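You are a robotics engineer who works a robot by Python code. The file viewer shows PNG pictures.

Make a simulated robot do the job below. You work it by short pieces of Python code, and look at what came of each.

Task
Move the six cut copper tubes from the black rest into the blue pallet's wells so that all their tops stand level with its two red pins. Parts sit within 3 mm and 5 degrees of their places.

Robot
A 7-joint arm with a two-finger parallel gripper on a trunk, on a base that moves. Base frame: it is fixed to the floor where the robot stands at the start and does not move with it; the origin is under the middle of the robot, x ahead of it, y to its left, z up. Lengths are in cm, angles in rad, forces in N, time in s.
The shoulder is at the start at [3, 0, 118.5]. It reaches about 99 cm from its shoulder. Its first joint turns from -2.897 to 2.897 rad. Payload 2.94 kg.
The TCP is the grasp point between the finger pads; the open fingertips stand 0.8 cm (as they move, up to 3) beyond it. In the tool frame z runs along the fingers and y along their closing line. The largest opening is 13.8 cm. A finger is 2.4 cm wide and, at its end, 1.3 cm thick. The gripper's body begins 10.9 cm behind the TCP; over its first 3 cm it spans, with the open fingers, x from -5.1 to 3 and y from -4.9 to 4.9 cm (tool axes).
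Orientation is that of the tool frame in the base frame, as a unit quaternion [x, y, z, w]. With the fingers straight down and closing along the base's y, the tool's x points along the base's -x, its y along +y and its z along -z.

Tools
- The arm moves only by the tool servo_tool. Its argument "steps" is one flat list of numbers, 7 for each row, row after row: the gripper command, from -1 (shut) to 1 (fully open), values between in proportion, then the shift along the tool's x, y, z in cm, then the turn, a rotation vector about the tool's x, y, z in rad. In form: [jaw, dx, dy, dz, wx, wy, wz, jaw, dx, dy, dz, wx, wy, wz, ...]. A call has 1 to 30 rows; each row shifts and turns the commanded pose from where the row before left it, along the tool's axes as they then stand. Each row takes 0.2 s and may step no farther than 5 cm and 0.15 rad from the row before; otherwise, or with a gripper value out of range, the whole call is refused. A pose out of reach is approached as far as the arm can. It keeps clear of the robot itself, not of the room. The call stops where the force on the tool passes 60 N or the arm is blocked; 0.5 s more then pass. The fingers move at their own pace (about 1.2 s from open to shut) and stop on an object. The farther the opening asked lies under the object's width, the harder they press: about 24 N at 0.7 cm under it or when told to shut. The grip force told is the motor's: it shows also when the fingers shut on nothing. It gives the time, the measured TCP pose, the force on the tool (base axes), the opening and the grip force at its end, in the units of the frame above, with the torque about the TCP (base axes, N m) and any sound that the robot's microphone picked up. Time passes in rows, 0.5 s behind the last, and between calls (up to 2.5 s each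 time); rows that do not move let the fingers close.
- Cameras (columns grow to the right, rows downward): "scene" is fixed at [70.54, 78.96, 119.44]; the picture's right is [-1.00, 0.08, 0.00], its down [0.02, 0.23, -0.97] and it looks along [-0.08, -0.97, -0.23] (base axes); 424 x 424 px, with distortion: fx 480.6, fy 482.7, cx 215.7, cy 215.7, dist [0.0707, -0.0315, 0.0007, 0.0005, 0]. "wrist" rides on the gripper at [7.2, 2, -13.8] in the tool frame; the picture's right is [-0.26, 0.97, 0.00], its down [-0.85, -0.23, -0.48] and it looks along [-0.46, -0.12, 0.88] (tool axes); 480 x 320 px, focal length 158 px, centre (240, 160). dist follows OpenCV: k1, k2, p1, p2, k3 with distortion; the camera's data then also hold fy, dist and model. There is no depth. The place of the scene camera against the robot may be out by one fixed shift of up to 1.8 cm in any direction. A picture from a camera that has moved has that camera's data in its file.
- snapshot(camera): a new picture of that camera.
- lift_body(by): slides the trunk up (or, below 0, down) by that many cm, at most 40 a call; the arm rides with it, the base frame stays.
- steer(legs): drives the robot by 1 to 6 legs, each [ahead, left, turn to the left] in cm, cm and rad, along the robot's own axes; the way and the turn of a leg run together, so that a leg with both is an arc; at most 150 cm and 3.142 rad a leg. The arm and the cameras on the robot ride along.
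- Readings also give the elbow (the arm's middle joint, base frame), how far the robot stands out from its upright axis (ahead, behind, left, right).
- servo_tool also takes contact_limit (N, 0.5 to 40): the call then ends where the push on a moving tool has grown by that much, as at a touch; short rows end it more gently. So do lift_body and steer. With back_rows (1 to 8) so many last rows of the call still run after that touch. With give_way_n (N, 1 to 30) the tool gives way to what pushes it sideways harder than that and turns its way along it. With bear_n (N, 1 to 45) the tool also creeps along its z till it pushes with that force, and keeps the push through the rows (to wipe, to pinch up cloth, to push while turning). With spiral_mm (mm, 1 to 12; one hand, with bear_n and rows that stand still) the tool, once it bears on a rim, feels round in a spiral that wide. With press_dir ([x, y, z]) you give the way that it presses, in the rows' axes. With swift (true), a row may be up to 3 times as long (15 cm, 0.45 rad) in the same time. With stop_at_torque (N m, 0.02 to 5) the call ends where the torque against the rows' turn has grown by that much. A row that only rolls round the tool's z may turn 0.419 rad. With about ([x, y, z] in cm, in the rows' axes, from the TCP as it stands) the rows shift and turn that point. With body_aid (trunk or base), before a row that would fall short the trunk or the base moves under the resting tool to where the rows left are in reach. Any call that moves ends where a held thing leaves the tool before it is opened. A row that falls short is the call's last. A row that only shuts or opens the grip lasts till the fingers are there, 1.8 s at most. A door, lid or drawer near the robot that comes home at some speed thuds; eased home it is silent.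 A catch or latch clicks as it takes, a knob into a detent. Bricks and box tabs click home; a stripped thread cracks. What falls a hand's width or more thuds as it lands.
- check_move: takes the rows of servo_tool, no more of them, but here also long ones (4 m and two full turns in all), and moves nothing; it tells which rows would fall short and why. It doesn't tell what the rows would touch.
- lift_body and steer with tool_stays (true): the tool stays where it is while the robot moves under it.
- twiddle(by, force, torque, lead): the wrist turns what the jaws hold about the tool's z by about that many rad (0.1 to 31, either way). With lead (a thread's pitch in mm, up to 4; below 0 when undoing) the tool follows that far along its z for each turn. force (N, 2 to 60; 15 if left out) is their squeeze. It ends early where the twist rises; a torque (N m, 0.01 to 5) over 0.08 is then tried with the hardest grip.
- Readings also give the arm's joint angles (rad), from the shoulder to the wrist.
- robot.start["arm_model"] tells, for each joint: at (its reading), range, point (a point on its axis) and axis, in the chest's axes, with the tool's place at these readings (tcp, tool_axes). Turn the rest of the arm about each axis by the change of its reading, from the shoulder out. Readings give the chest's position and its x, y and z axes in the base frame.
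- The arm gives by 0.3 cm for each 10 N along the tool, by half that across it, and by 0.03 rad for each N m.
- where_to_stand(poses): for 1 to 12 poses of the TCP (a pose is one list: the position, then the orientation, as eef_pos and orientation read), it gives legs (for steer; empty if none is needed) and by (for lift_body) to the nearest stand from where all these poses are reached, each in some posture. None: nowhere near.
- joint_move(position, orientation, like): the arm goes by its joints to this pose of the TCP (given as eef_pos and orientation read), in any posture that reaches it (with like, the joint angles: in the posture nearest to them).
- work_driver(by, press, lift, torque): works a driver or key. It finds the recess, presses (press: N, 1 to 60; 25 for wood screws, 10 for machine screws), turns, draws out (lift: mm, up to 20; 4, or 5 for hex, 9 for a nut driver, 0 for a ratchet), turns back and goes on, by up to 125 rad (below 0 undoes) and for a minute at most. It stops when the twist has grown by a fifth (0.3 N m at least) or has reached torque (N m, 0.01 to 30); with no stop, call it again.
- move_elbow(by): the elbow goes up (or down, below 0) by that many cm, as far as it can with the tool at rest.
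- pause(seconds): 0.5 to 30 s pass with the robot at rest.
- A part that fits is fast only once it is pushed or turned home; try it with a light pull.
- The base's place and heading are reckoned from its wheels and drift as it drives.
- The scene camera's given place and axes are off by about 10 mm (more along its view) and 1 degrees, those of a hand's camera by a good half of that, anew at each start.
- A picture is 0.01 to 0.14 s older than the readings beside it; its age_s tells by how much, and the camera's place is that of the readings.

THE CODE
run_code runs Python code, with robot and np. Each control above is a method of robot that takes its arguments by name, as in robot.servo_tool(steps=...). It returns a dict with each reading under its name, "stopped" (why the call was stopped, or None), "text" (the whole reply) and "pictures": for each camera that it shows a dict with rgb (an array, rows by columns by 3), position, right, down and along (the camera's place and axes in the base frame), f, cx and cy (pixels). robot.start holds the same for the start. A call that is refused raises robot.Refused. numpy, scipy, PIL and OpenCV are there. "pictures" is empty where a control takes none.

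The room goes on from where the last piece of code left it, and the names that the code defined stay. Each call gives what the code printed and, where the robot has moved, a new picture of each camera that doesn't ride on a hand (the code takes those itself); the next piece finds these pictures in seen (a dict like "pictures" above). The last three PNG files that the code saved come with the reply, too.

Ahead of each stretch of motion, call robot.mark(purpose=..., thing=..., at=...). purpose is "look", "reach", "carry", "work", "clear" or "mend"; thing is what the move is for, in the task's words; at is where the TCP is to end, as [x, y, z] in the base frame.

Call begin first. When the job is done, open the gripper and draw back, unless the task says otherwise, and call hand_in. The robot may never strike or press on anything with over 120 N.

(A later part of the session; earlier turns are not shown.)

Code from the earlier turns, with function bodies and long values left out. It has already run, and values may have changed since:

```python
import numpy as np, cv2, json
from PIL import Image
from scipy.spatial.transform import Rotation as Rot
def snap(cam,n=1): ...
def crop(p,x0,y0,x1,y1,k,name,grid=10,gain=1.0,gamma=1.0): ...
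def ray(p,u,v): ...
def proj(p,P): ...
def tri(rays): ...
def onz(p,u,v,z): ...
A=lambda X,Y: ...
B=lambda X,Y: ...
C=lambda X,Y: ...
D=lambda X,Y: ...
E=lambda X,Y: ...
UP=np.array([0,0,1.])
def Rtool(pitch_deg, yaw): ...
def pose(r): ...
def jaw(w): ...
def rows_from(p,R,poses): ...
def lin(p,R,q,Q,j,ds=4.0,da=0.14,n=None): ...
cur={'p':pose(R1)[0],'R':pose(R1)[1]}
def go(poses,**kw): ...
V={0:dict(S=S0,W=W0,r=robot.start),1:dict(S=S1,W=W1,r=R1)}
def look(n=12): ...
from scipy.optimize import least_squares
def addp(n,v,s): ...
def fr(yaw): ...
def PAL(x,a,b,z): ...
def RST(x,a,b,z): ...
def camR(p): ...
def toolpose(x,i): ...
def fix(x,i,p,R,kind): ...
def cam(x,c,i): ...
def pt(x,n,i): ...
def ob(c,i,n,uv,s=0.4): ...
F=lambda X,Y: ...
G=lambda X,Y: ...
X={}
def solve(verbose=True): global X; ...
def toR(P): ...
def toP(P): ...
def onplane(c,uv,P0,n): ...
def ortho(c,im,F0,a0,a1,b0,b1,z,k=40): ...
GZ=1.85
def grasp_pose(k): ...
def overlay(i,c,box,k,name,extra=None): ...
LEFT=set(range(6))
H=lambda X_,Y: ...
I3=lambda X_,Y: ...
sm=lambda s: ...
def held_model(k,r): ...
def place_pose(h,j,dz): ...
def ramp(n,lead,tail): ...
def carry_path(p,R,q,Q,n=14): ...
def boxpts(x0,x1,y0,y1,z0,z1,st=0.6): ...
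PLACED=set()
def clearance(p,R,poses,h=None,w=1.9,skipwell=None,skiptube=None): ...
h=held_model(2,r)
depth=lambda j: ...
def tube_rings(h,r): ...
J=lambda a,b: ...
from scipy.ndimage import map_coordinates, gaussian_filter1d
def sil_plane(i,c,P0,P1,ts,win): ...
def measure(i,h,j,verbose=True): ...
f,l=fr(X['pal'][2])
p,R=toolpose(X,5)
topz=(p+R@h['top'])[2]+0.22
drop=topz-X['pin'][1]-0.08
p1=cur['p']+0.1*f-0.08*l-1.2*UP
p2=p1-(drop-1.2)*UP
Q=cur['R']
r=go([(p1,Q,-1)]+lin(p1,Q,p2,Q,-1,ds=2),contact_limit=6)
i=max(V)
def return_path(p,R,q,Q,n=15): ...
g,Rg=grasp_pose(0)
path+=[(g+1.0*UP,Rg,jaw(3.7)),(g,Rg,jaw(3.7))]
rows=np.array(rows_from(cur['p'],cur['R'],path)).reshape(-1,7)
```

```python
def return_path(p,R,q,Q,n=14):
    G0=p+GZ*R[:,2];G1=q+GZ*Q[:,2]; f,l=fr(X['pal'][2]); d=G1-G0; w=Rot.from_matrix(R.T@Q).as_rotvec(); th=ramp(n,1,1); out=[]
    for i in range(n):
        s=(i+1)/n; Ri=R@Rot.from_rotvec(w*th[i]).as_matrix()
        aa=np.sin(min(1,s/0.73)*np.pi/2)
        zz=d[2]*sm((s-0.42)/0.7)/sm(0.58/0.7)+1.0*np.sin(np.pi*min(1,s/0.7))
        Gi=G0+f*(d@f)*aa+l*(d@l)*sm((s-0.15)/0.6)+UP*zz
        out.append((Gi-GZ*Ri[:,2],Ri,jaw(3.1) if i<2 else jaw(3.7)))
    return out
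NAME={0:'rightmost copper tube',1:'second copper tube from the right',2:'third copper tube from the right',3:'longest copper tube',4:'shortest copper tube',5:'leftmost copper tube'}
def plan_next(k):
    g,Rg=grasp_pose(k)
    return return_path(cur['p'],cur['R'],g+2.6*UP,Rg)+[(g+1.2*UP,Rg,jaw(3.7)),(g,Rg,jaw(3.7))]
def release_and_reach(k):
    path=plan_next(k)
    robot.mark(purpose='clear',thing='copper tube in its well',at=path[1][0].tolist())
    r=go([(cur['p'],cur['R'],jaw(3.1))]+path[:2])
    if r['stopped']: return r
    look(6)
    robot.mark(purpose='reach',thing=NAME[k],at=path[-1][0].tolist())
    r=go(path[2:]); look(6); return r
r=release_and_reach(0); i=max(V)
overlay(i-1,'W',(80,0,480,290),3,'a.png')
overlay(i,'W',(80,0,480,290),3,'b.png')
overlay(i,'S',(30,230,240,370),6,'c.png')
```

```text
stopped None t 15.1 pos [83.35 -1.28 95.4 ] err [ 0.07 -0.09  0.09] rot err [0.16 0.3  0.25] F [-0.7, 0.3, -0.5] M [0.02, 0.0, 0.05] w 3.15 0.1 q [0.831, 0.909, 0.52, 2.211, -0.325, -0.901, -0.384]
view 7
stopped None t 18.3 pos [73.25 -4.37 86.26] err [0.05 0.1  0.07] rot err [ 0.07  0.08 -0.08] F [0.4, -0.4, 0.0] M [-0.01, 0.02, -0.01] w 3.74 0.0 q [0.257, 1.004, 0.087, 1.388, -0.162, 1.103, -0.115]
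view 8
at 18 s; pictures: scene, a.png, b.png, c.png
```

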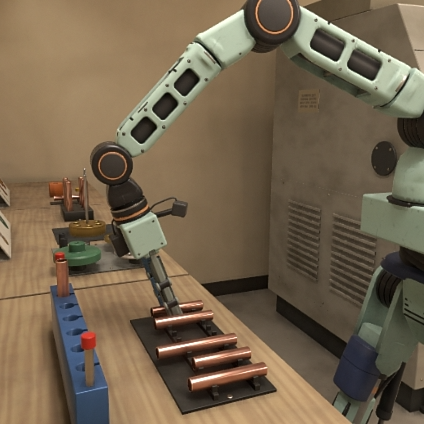

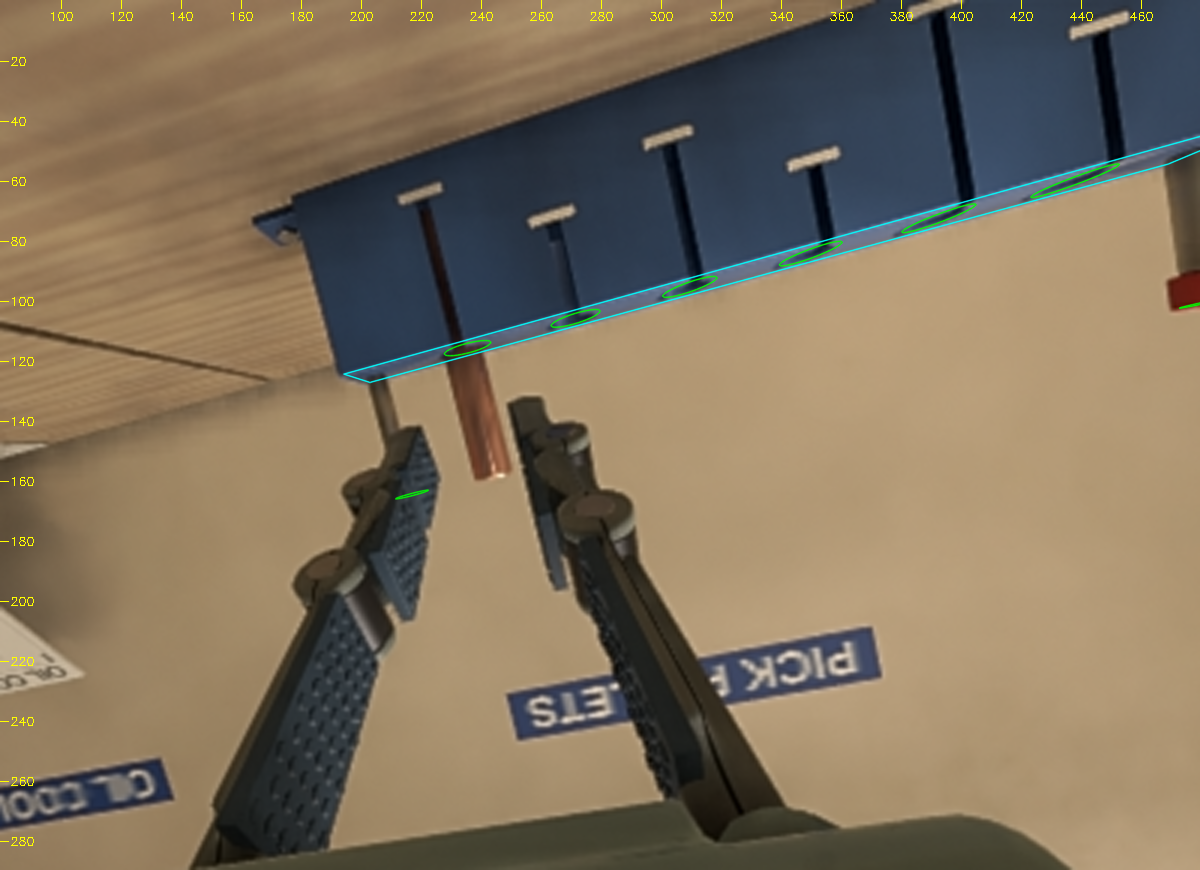

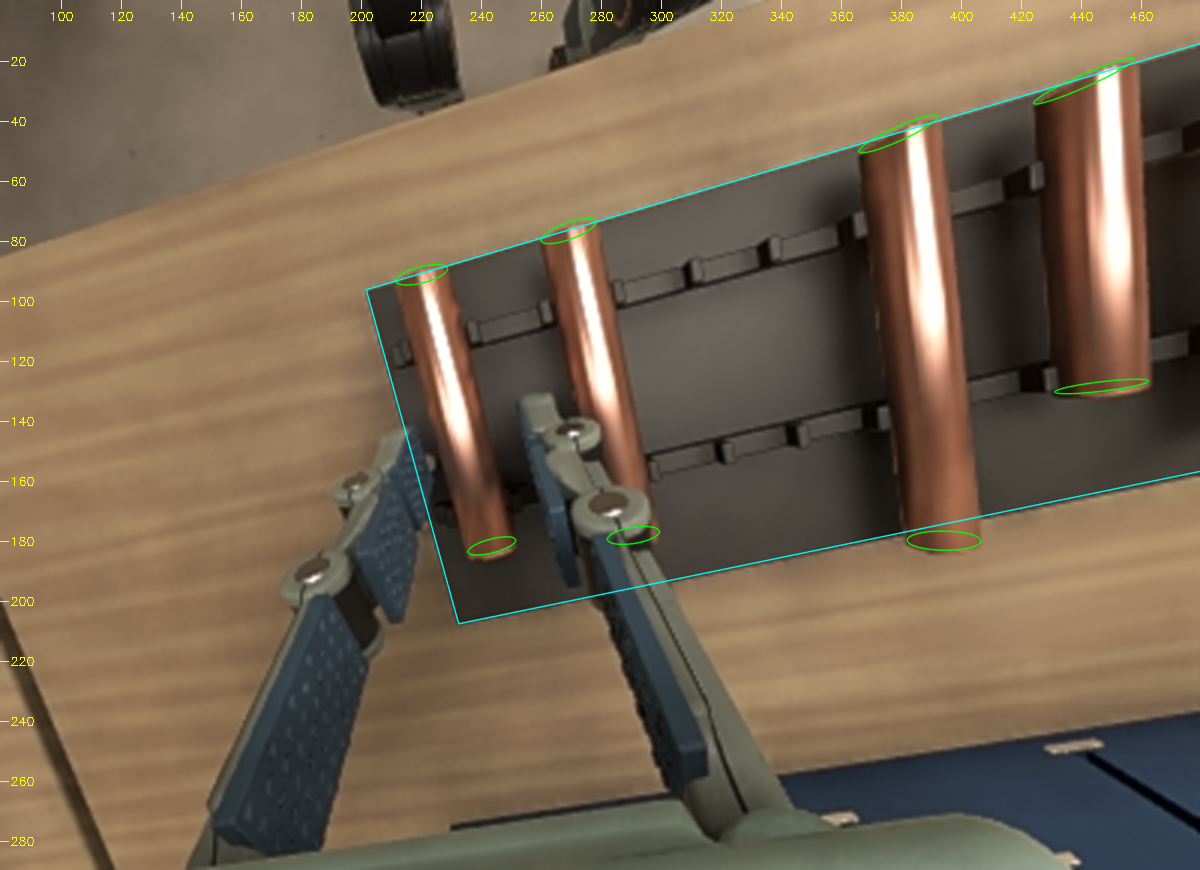

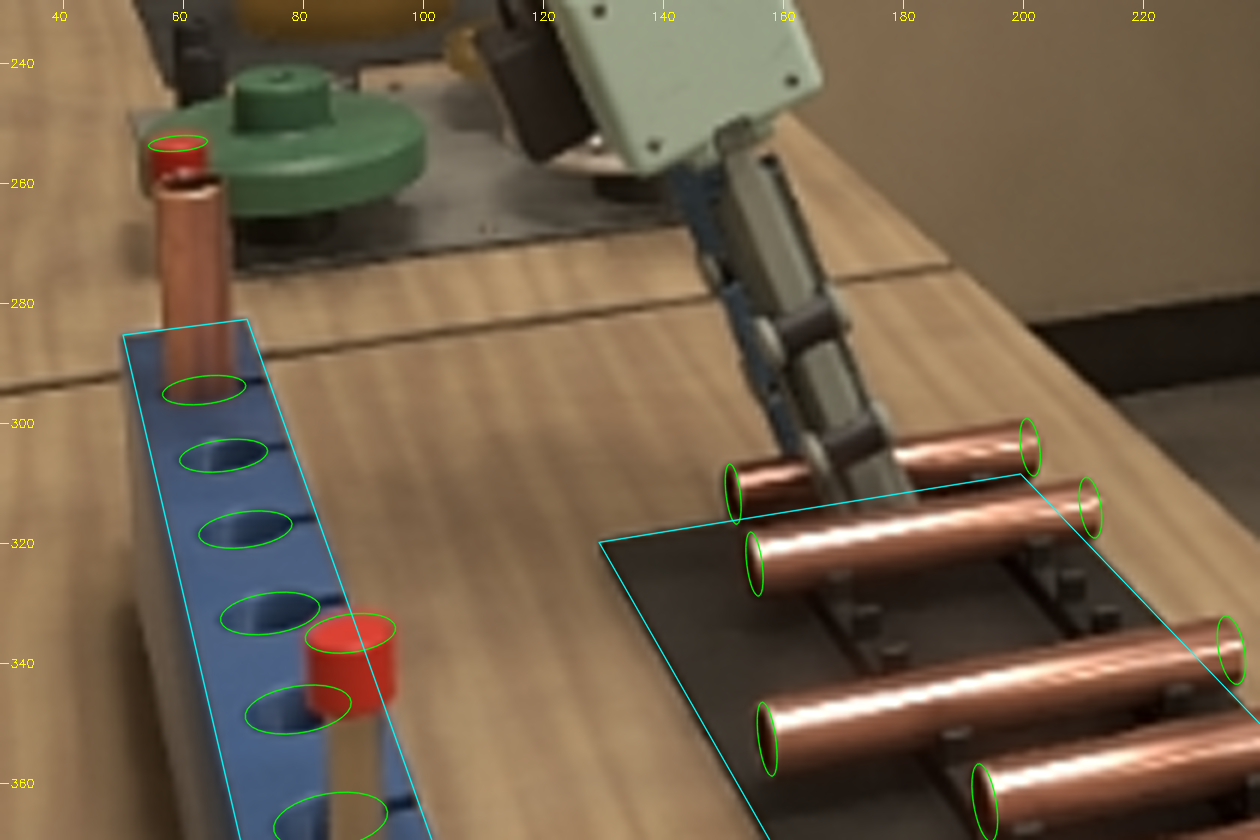

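```python
def held_model(k,p,R):
    tip=R.T@(pt(X,('te',k,0),0)-p); top=R.T@(pt(X,('te',k,1),0)-p); tip[1]=0; top[1]=0
    return dict(k=k,tip=tip,top=top)
h2=held_model(2,np.array([74.33,6.48,86.07]),Rtool(-20,0.322)); print('1st tube, model at seat',toP(p2+Q@h2['tip']),toP(p2+Q@h2['top']))
WN=['first','second','third','fourth','fifth','sixth']
def grip_and_carry(k,j,hover=1.4):
    global h
    h=held_model(k,cur['p'],cur['R'])
    q,Q=place_pose(h,j,hover); path=carry_path(cur['p'],cur['R'],q,Q)
    r=go([(cur['p'],cur['R'],-1)])
    if r['stopped'] or not 1.6<r['gripper_width']<2.2: return r
    robot.mark(purpose='carry',thing='copper tube to the %s well from the right'%WN[j],at=place_pose(h,j,-depth(j))[0].tolist())
    r=go(path); LEFT.discard(k); look(10); i=max(V)
    overlay(i,'W',(120,0,380,200),5,'a.png',tube_rings(h,r))
    overlay(i,'S',(30,200,150,380),6,'c.png',tube_rings(h,r))
    measure(i,h,j)
    return r
def dry(k,j,hover=1.4):
    hh=held_model(k,cur['p'],cur['R']); q,Q=place_pose(hh,j,hover); path=carry_path(cur['p'],cur['R'],q,Q)
    clearance(cur['p'],cur['R'],path,hh); t=robot.check_move(steps=rows_from(cur['p'],cur['R'],path))['text']; print(t); return 'every row' in t
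if dry(0,1): r=grip_and_carry(0,1)
```

```text
1st tube, model at seat [ -0.12 -12.56  83.71] [ -0.13 -12.56  95.93]
body [ 7.5  8.4  9.8 11.8 13.7 15.3 16.5 17.3 17.4 16.5 15.2 13.8 12.8 12.5]
cam [15.1 16.9 18.6 20.  20.8 20.4 19.5 18.2 16.4 14.3 11.8  9.3  7.9  7.8]
fing [1.1 2.  3.  4.4 5.9 7.2 7.9 5.9 4.4 3.5 2.6 1.9 1.8 1.9]
tube [1.7 3.3 4.2 4.5 4.8 5.1 5.4 5.7 5.9 4.1 1.9 0.7 0.6 0.5]
every row is in reach
stopped None t 19.0 pos [73.16 -4.53 86.32] err [-0.04 -0.06  0.13] rot err [-0.05  0.06 -0.06] F [0.3, -2.1, 0.0] M [-0.05, -0.02, 0.02] w 1.91 23.5 q [0.257, 1.004, 0.087, 1.389, -0.164, 1.101, -0.115]
stopped None t 22.1 pos [86.97  5.5  98.36] err [-0.02  0.16  0.08] rot err [ 0.32 -0.16 -0.22] F [-0.3, 0.2, -0.7] M [0.0, 0.04, -0.02] w 1.91 24.3 q [0.473, 0.843, 0.33, 2.119, -0.192, -0.967, -0.209]
view 9
W n 19 19 width 1.79 off -0.154 slope deg 0.04 sd 0.009
S n 9 19 width 2.03 off 0.295 slope deg -0.47 sd 0.033
tip vs well [ 0.34 -0.    1.49] lean deg [-0.72 -0.16]
at 22 s; pictures: scene, a.png, c.png
```

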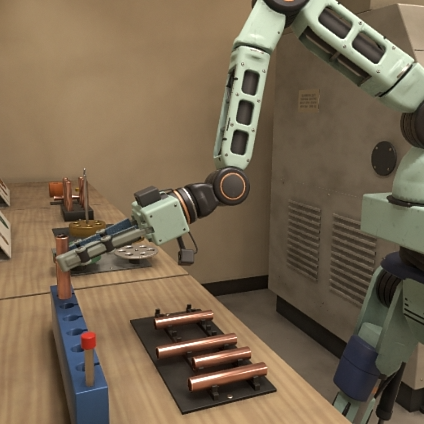

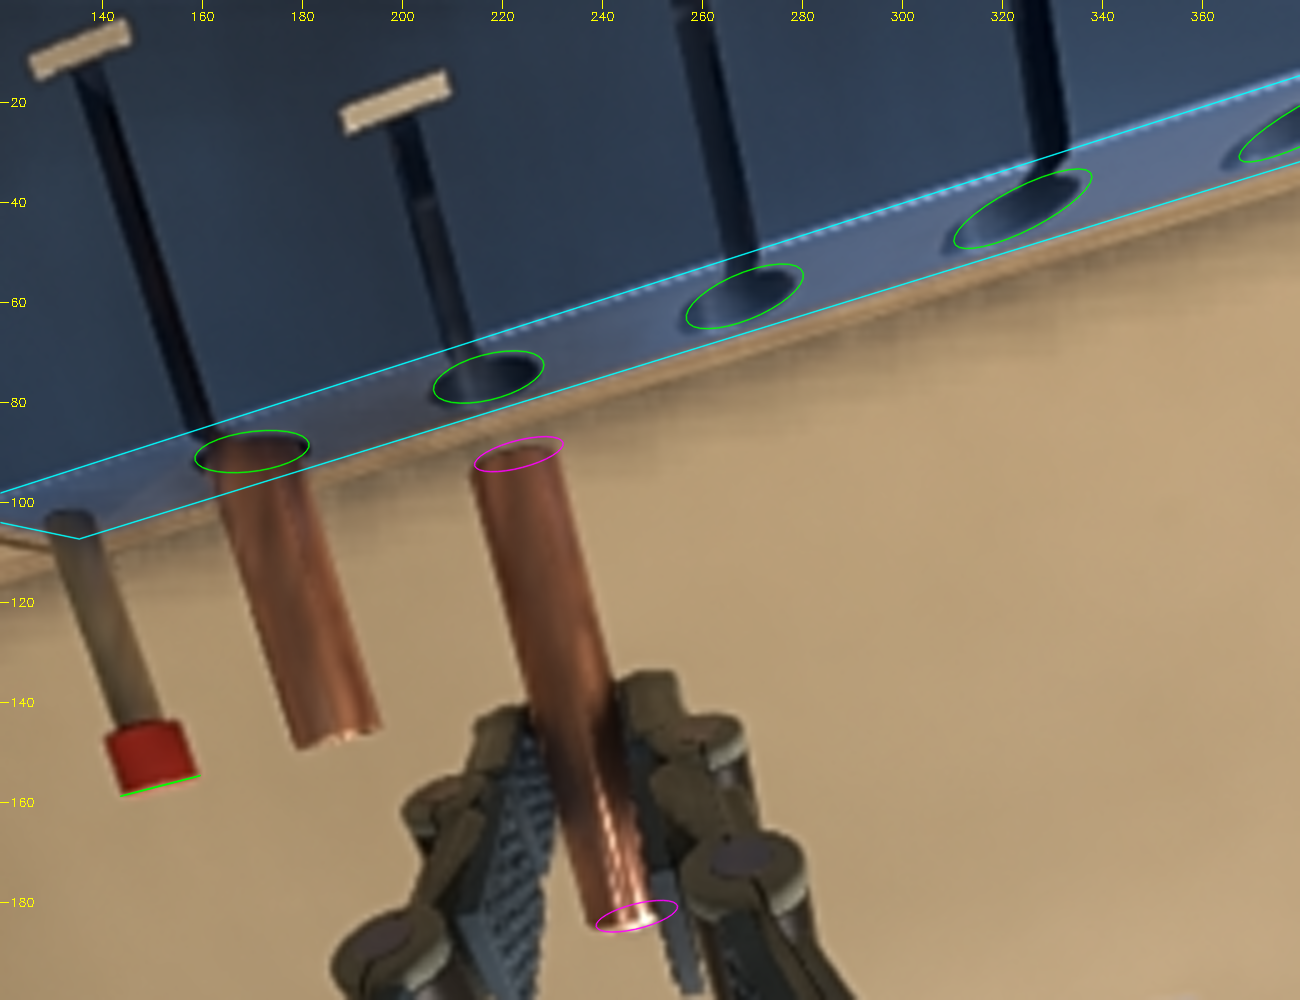

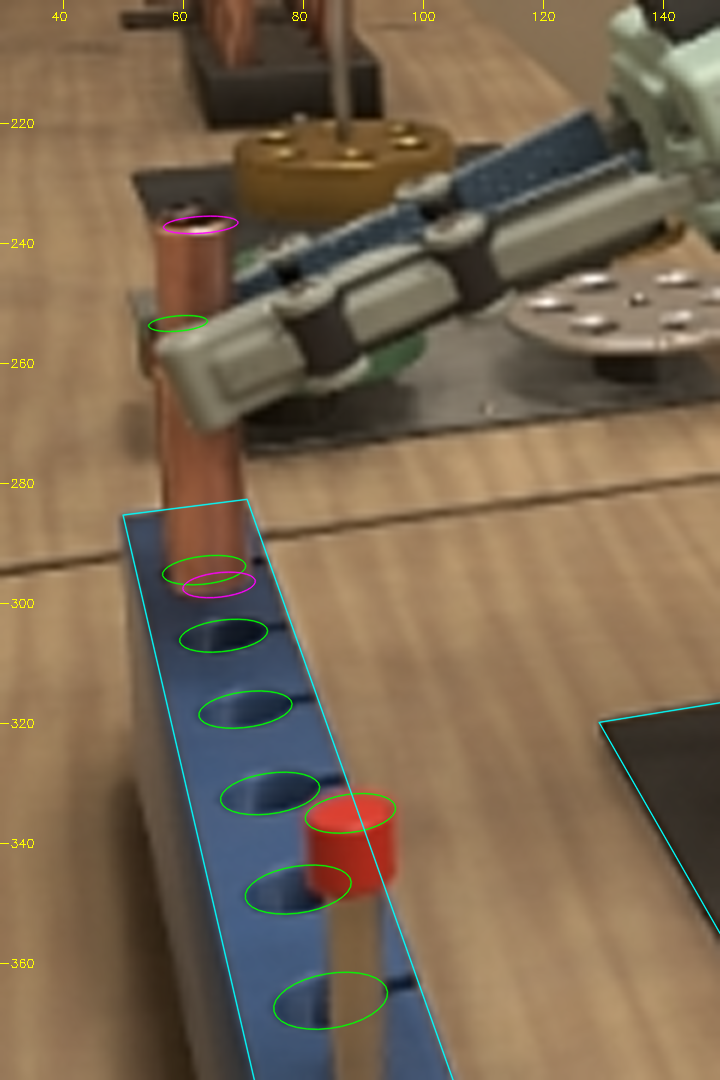

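```python
def rect(i,c,j,z0=-1.2,z1=12,hw=2.2,k=70):
    cc=cam(X,c,i); W=pt(X,('well',j),0); side=np.cross(UP,W-cc['position']); side/=np.linalg.norm(side)
    ss,zz=np.meshgrid(hw-(np.arange(int(2*hw*k))+.5)/k,z1-(np.arange(int((z1-z0)*k))+.5)/k)
    P=W+ss[...,None]*side+zz[...,None]*UP
    uv=(proj(cc,P.reshape(-1,3))-0.5).reshape(*ss.shape,2).astype(np.float32)
    o=np.clip(cv2.remap(V[i][c]['avg'].astype(np.float32),uv[...,0],uv[...,1],cv2.INTER_CUBIC)*1.35,0,255).astype(np.uint8)
    for s,col in((-1.1,(0,255,0)),(1.1,(0,255,0)),(-.9,(255,255,0)),(.9,(255,255,0))):
        o[::6,int((hw-s)*k)]=col
    return o,side
def rects(i,j,name='a.png'):
    a,s1=rect(i,'S',j);b,s2=rect(i,'W',j); print('left in S =',toP(s1+PAL(X,0,0,0)),'left in W =',toP(s2+PAL(X,0,0,0)))
    Image.fromarray(np.hstack([rect(0,'S',j)[0],a,b])).save(name)
rects(9,1); rects(5,0,'b.png'); rects(6,0,'c.png')
```

```text
left in S = [ 1.   -0.08  0.  ] left in W = [0.12 0.99 0.  ]
left in S = [ 1.   -0.08  0.  ] left in W = [0.13 0.99 0.  ]
left in S = [ 1.   -0.08  0.  ] left in W = [0.11 0.99 0.  ]
at 22 s; pictures: a.png, b.png, c.png
```

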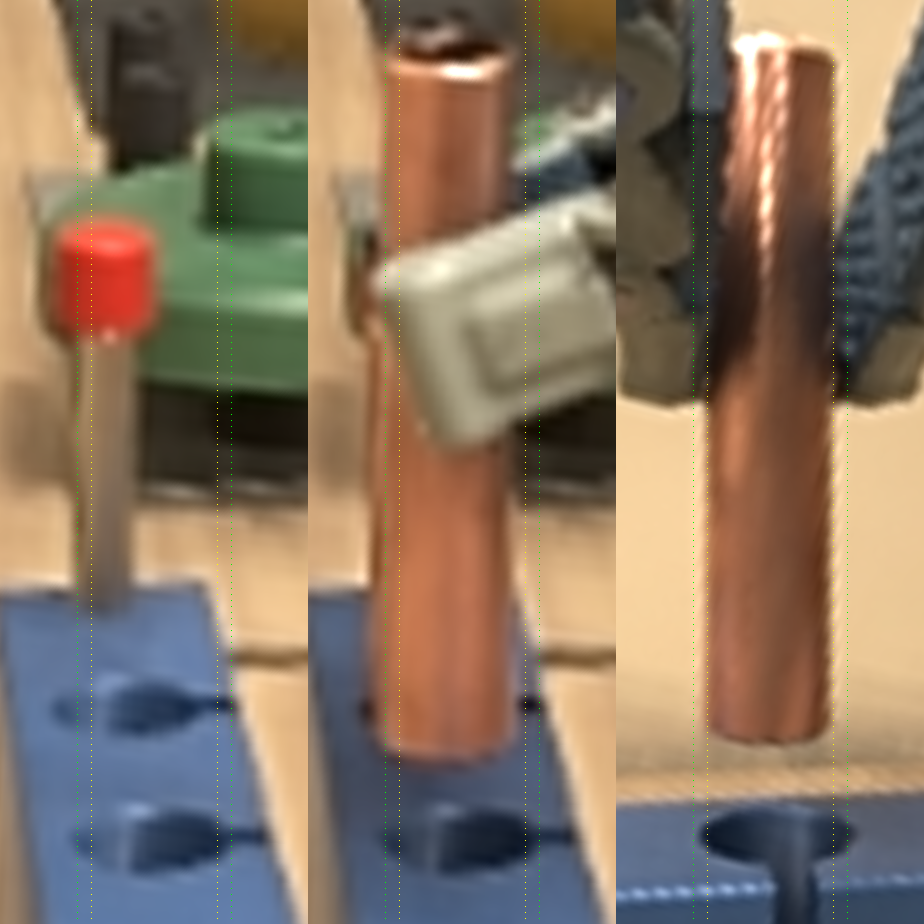

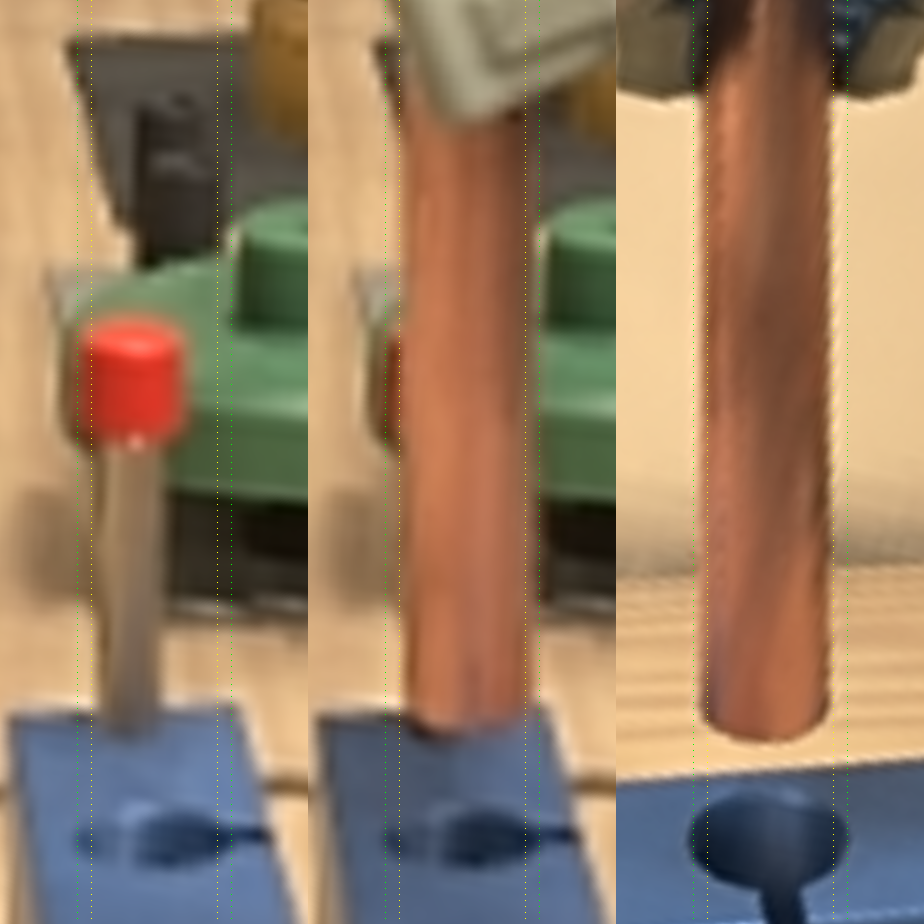

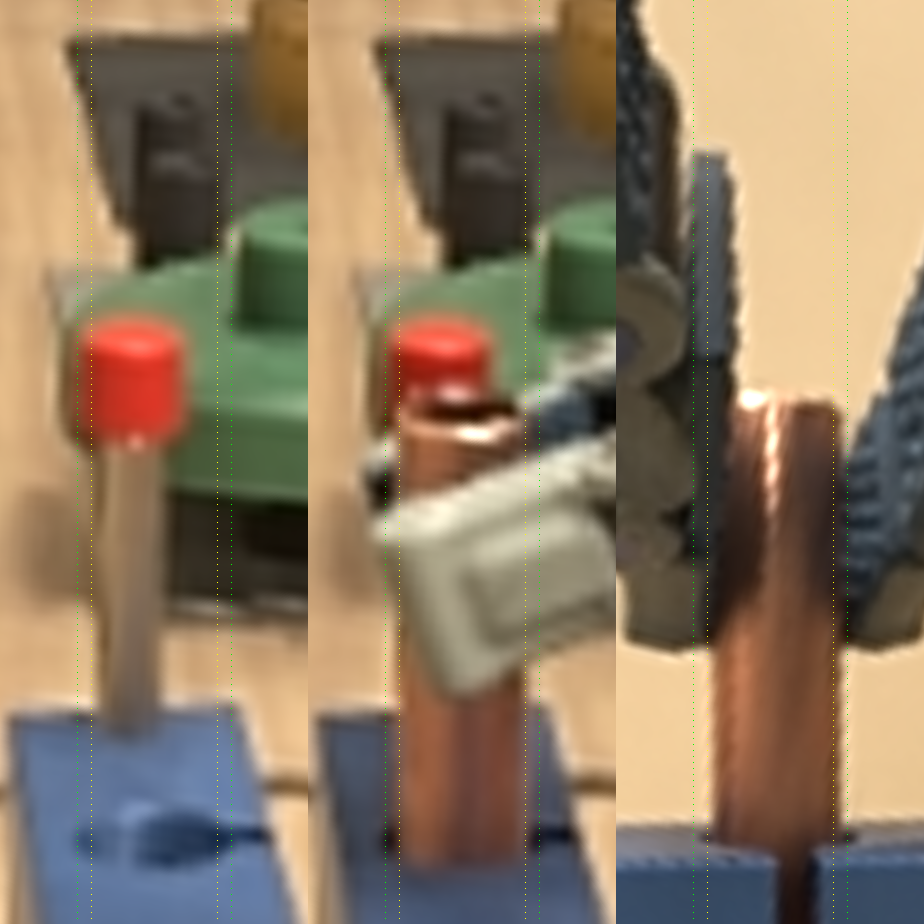

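```python
def insert(j,df,dl,drop):
    f,l=fr(X['pal'][2]); Q=cur['R']; p1=cur['p']+df*f+dl*l-0.8*UP; p2=p1-(drop-0.8)*UP
    r=go([(p1,Q,-1)]+lin(p1,Q,p2,Q,-1,ds=2),contact_limit=7)
    look(8); i=max(V); rects(i,j); overlay(i,'W',(80,0,480,290),3,'b.png'); return r
r=insert(1,-0.18,-0.11,5.35)
```

```text
stopped None t 24.6 pos [86.91  5.26 93.04] err [0.06 0.08 0.11] rot err [ 0.23 -0.01 -0.13] F [0.1, 0.7, -1.0] M [0.08, -0.02, 0.04] w 1.91 23.5 q [0.457, 0.988, 0.298, 2.065, -0.22, -1.052, -0.227]
view 10
left in S = [ 1.   -0.08  0.  ] left in W = [0.12 0.99 0.  ]
at 25 s; pictures: scene, a.png, b.png
```

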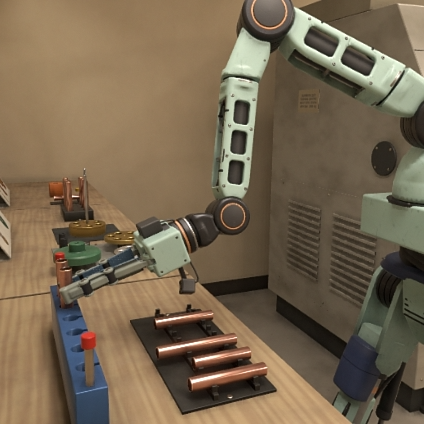

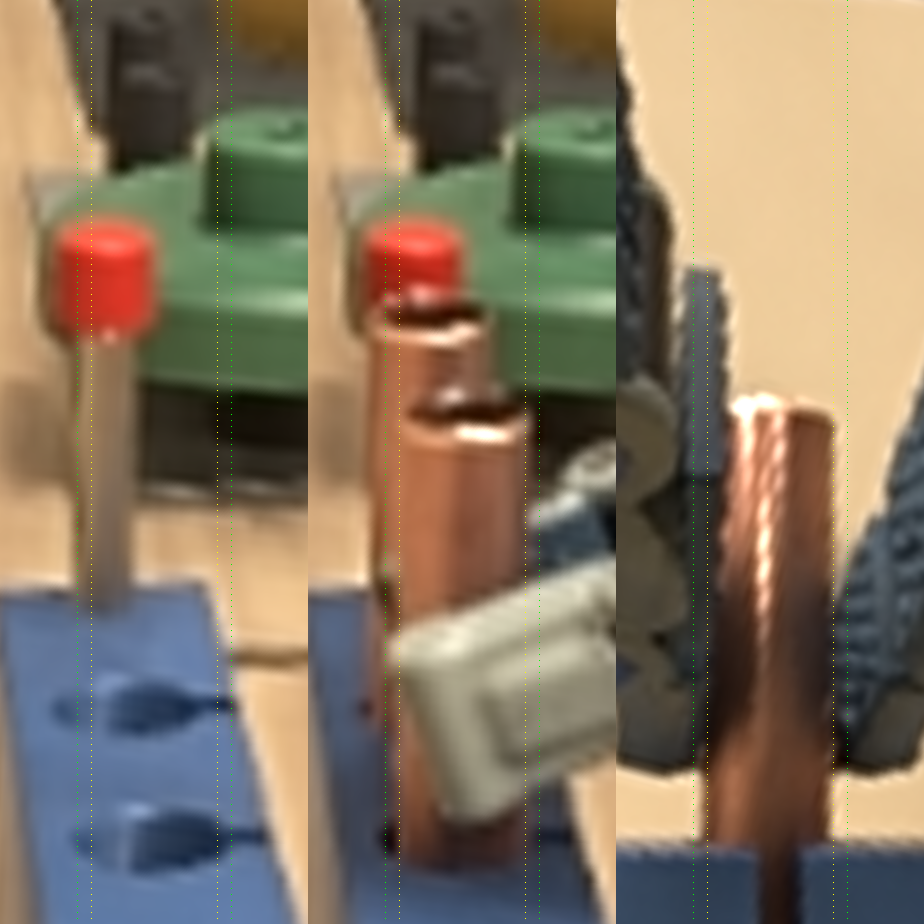

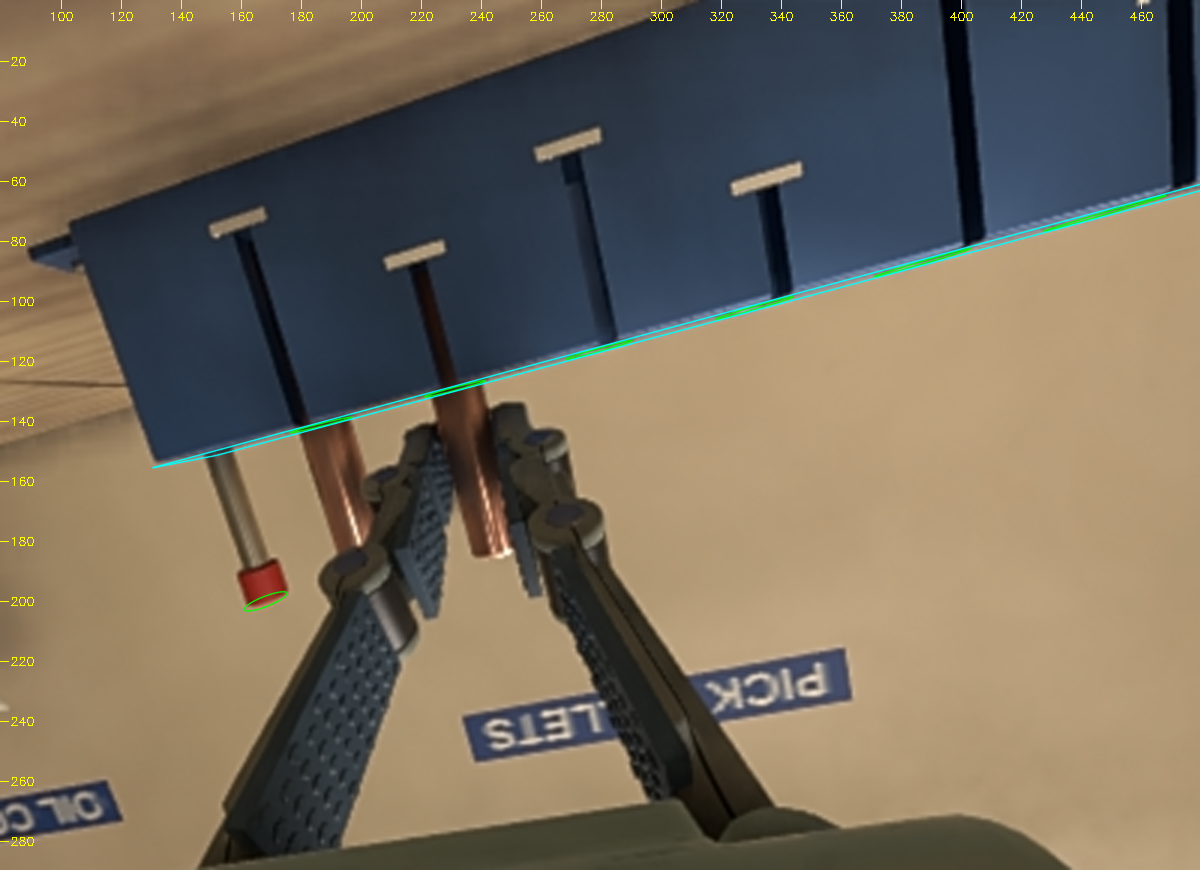

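```python
PLACED.add(1)
def dry_next(k,j):
    path=plan_next(k); clearance(cur['p'],cur['R'],path,None,w=3.1,skipwell=j,skiptube=k); t=robot.check_move(steps=rows_from(cur['p'],cur['R'],path))['text']; print(t)
    rows=np.array(rows_from(cur['p'],cur['R'],path)).reshape(-1,7); print(np.linalg.norm(rows[:,1:4],axis=1).max())
    return 'every row' in t and np.linalg.norm(rows[:,1:4],axis=1).max()<4.95
def show_next():
    i=max(V)
    overlay(i-1,'W',(80,0,480,290),3,'a.png'); overlay(i,'W',(60,0,460,290),3,'b.png'); overlay(i,'S',(30,230,290,424),5,'c.png')
if dry_next(5,1): r=release_and_reach(5); show_next()
```

```text
body [ 8.5  9.1 10.6 12.6 14.4 15.9 17.2 15.4 13.2 10.8  8.4  5.9  4.6  4.4
  3.9  3.5]
cam [ 2.6  3.3  5.2  7.9 10.8 13.1 15.4 17.  18.2 19.1 18.9 16.8 15.5 15.2
 14.7 14.3]
fing [0.9 1.3 3.2 5.1 6.5 6.3 6.  5.6 4.6 4.  3.5 2.9 2.3 1.9 1.3 0.5]
every row is in reach
3.7074790074044564
stopped None t 25.9 pos [82.87  3.87 93.74] err [0.06 0.03 0.09] rot err [ 0.01  0.04 -0.3 ] F [0.9, -0.1, 0.1] M [0.0, -0.04, 0.02] w 3.14 0.0 q [0.494, 0.89, 0.307, 2.208, -0.204, -1.025, -0.241]
view 11
stopped None t 29.2 pos [69.29 20.65 86.36] err [0.01 0.03 0.17] rot err [-0.05  0.06 -0.06] F [-0.1, 0.3, -0.1] M [-0.01, -0.02, -0.02] w 3.71 0.1 q [-0.407, 1.127, -0.354, 1.175, 0.401, 1.258, -0.024]
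view 12
at 29 s; pictures: scene, a.png, b.png, c.png
```

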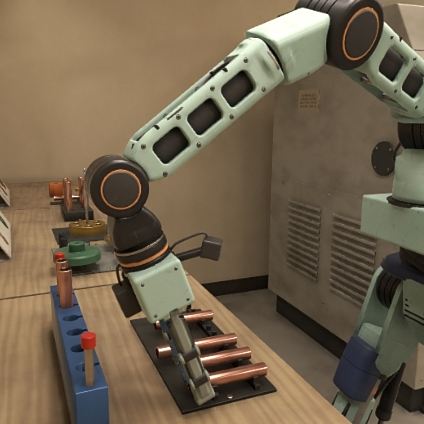

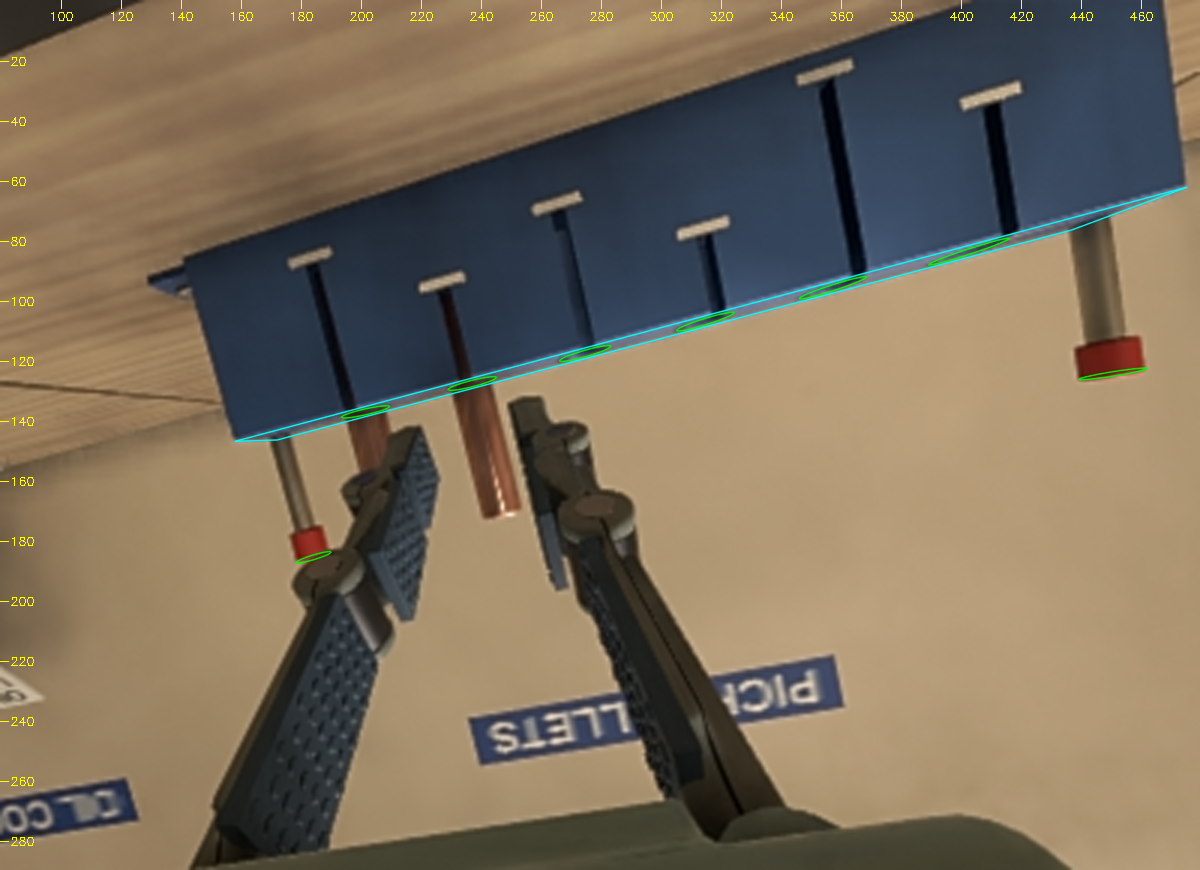

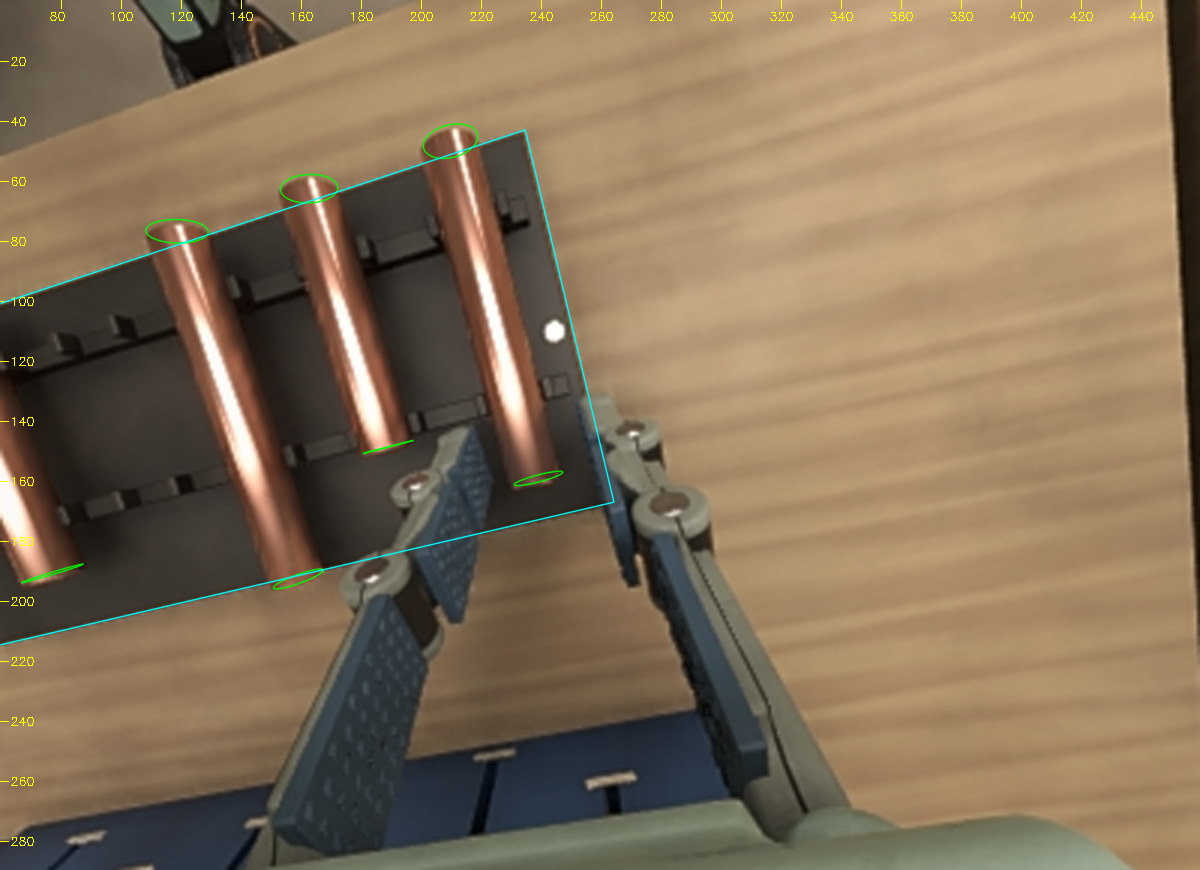

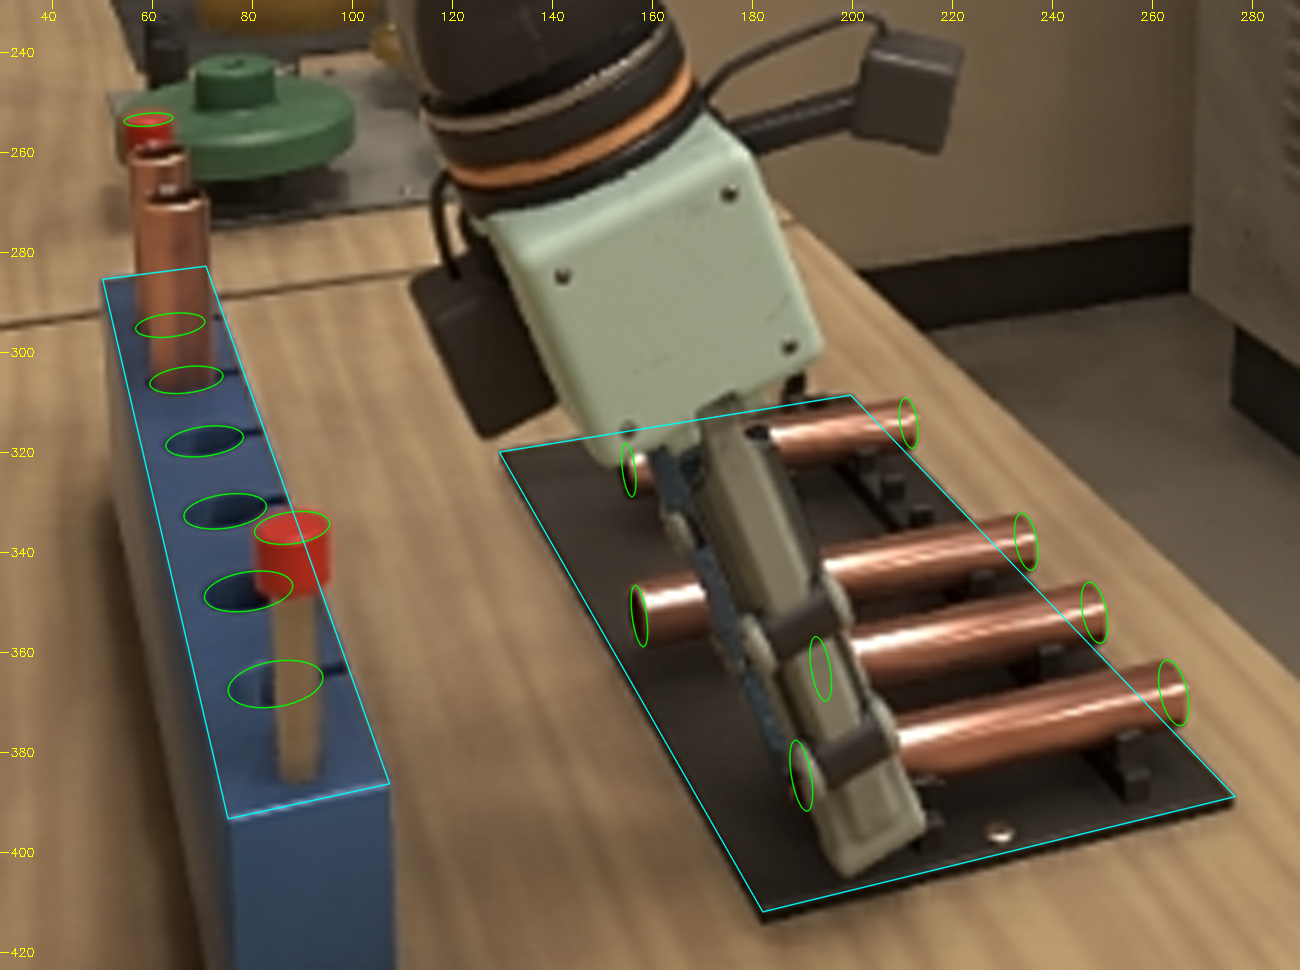

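```python
def grip_and_carry(k,j,hover=1.4):
    global h
    h=held_model(k,cur['p']+0.1*UP,cur['R'])
    q,Q=place_pose(h,j,hover); path=carry_path(cur['p'],cur['R'],q,Q)
    r=go([(cur['p'],cur['R'],-1)])
    if r['stopped'] or not 1.6<r['gripper_width']<2.2: return r
    robot.mark(purpose='carry',thing='copper tube to the %s well from the right'%WN[j],at=place_pose(h,j,-depth(j))[0].tolist())
    r=go(path); LEFT.discard(k); look(10); i=max(V)
    rects(i,j); overlay(i,'W',(120,0,380,200),5,'b.png',tube_rings(h,r))
    print('nominal drop',(q+Q@h['top'])[2]-X['pin'][1])
    return r
if dry(5,2): r=grip_and_carry(5,2)
```

```text
body [ 3.7  4.8  7.2 10.4 13.6 16.6 18.9 19.6 19.4 18.4 17.  15.4 14.4 14.2]
cam [14.5 15.7 17.7 20.  21.8 23.3 22.8 21.8 20.2 18.3 16.  13.5 12.1 12. ]
fing [1.3 2.7 4.3 6.2 8.4 9.4 9.6 7.7 6.5 5.5 5.1 4.9 4.8 4.7]
tube [1.8 3.9 4.4 4.2 4.3 5.  5.6 5.9 6.5 4.7 2.2 0.8 0.6 0.5]
every row is in reach
stopped None t 30.0 pos [69.3  20.6  86.34] err [ 0.02 -0.02  0.15] rot err [-0.05  0.06 -0.06] F [1.4, -1.0, 0.4] M [-0.04, -0.01, 0.04] w 1.91 23.6 q [-0.407, 1.127, -0.354, 1.175, 0.401, 1.257, -0.026]
stopped None t 33.4 pos [ 85.26  10.13 102.36] err [-0.06  0.06 -0.08] rot err [ 0.19  0.24 -0.12] F [0.3, 0.9, -0.1] M [0.0, 0.02, -0.03] w 1.91 24.0 q [0.572, 0.785, 0.593, 2.175, 0.016, -0.918, -0.435]
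view 13
left in S = [ 1.   -0.09  0.  ] left in W = [0.11 0.99 0.  ]
nominal drop 6.783055806157165
at 33 s; pictures: scene, a.png, b.png
```

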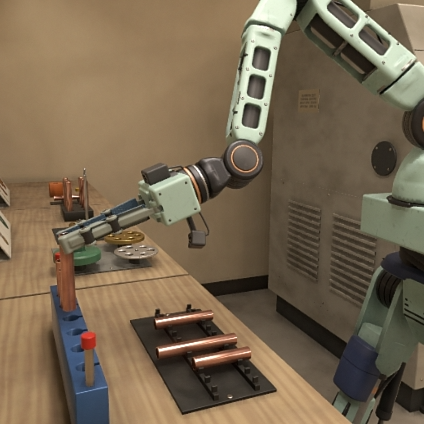

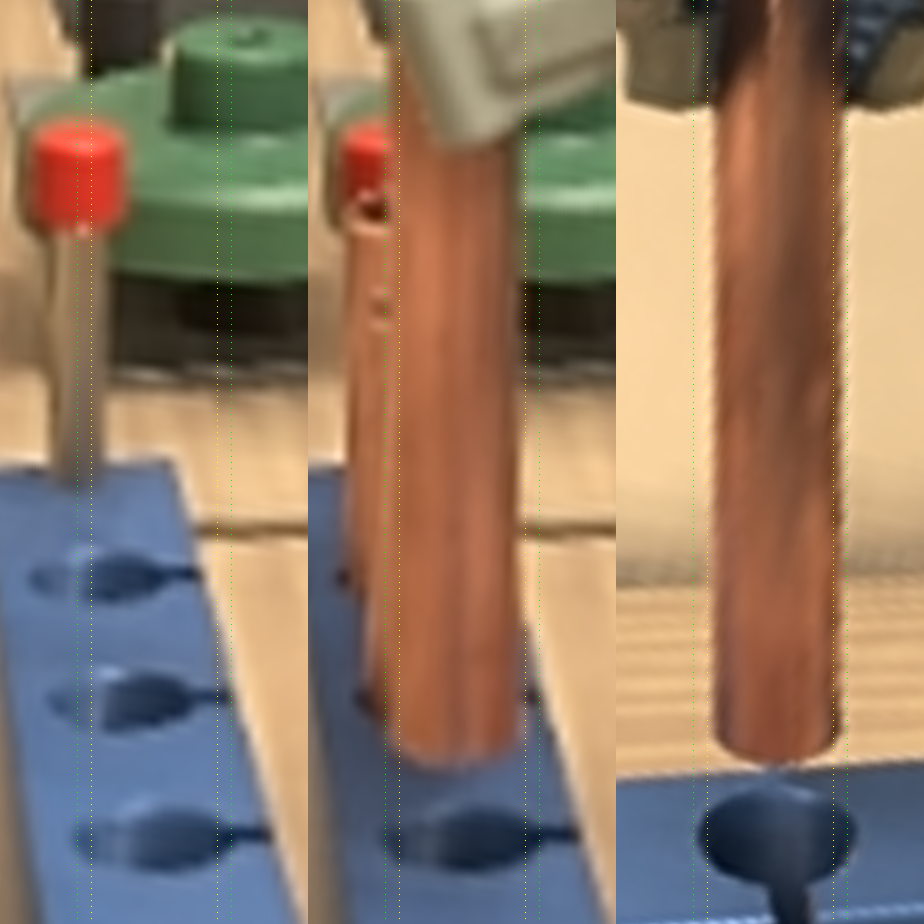

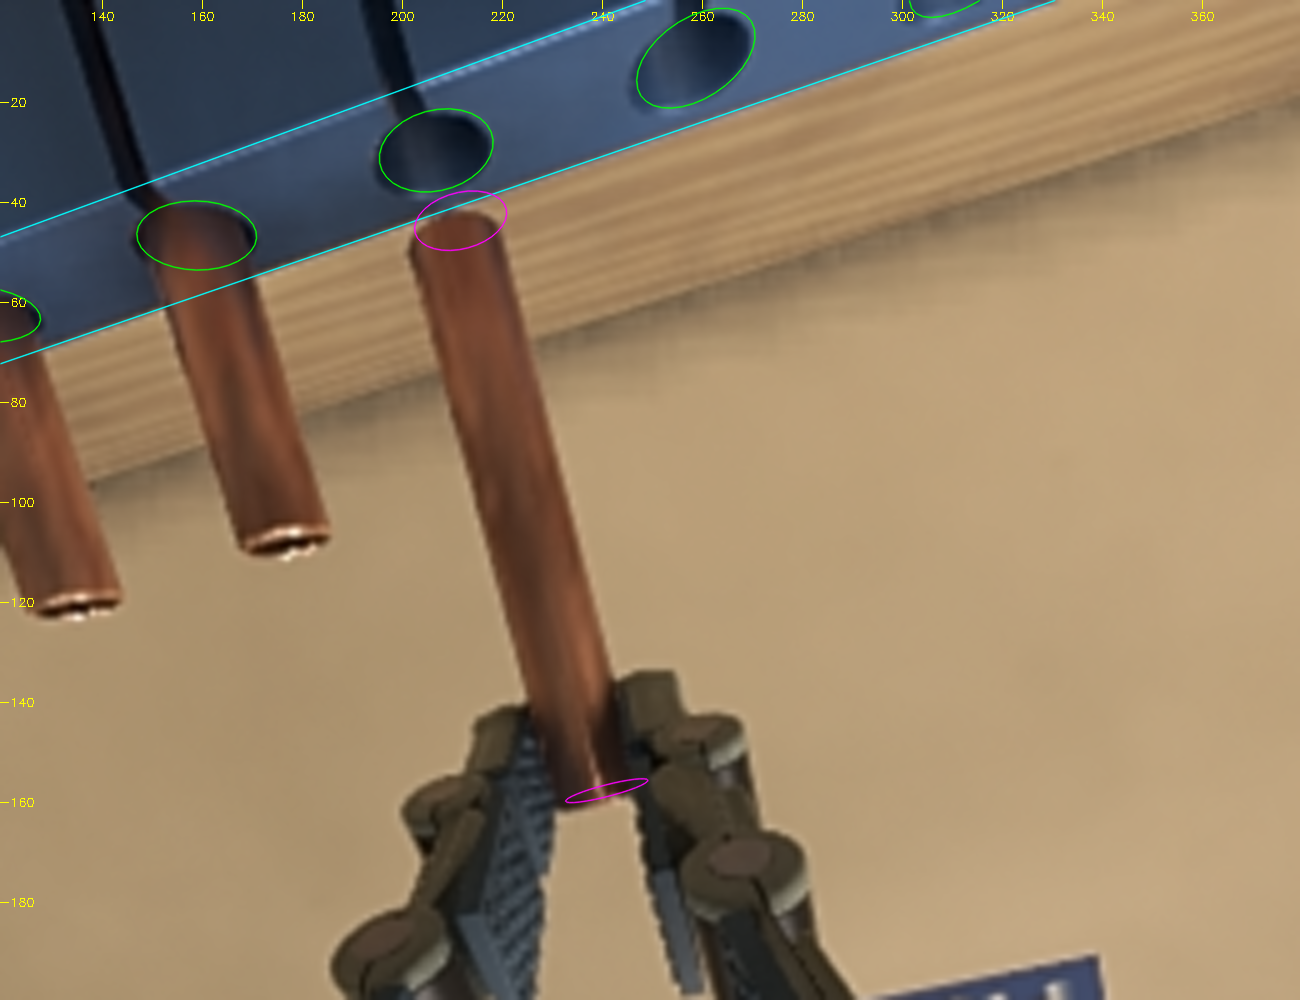

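```python
r=insert(2,-0.06,0.0,6.82)
```

```text
stopped None t 36.5 pos [85.25 10.07 95.87] err [-0.02  0.02  0.25] rot err [ 0.02  0.11 -0.26] F [-0.1, -0.9, -0.4] M [-0.05, -0.03, -0.01] w 1.91 24.6 q [0.525, 0.972, 0.524, 2.121, -0.058, -1.04, -0.445]
view 14
left in S = [ 1.   -0.09  0.  ] left in W = [0.12 0.99 0.  ]
at 36 s; pictures: scene, a.png, b.png
```

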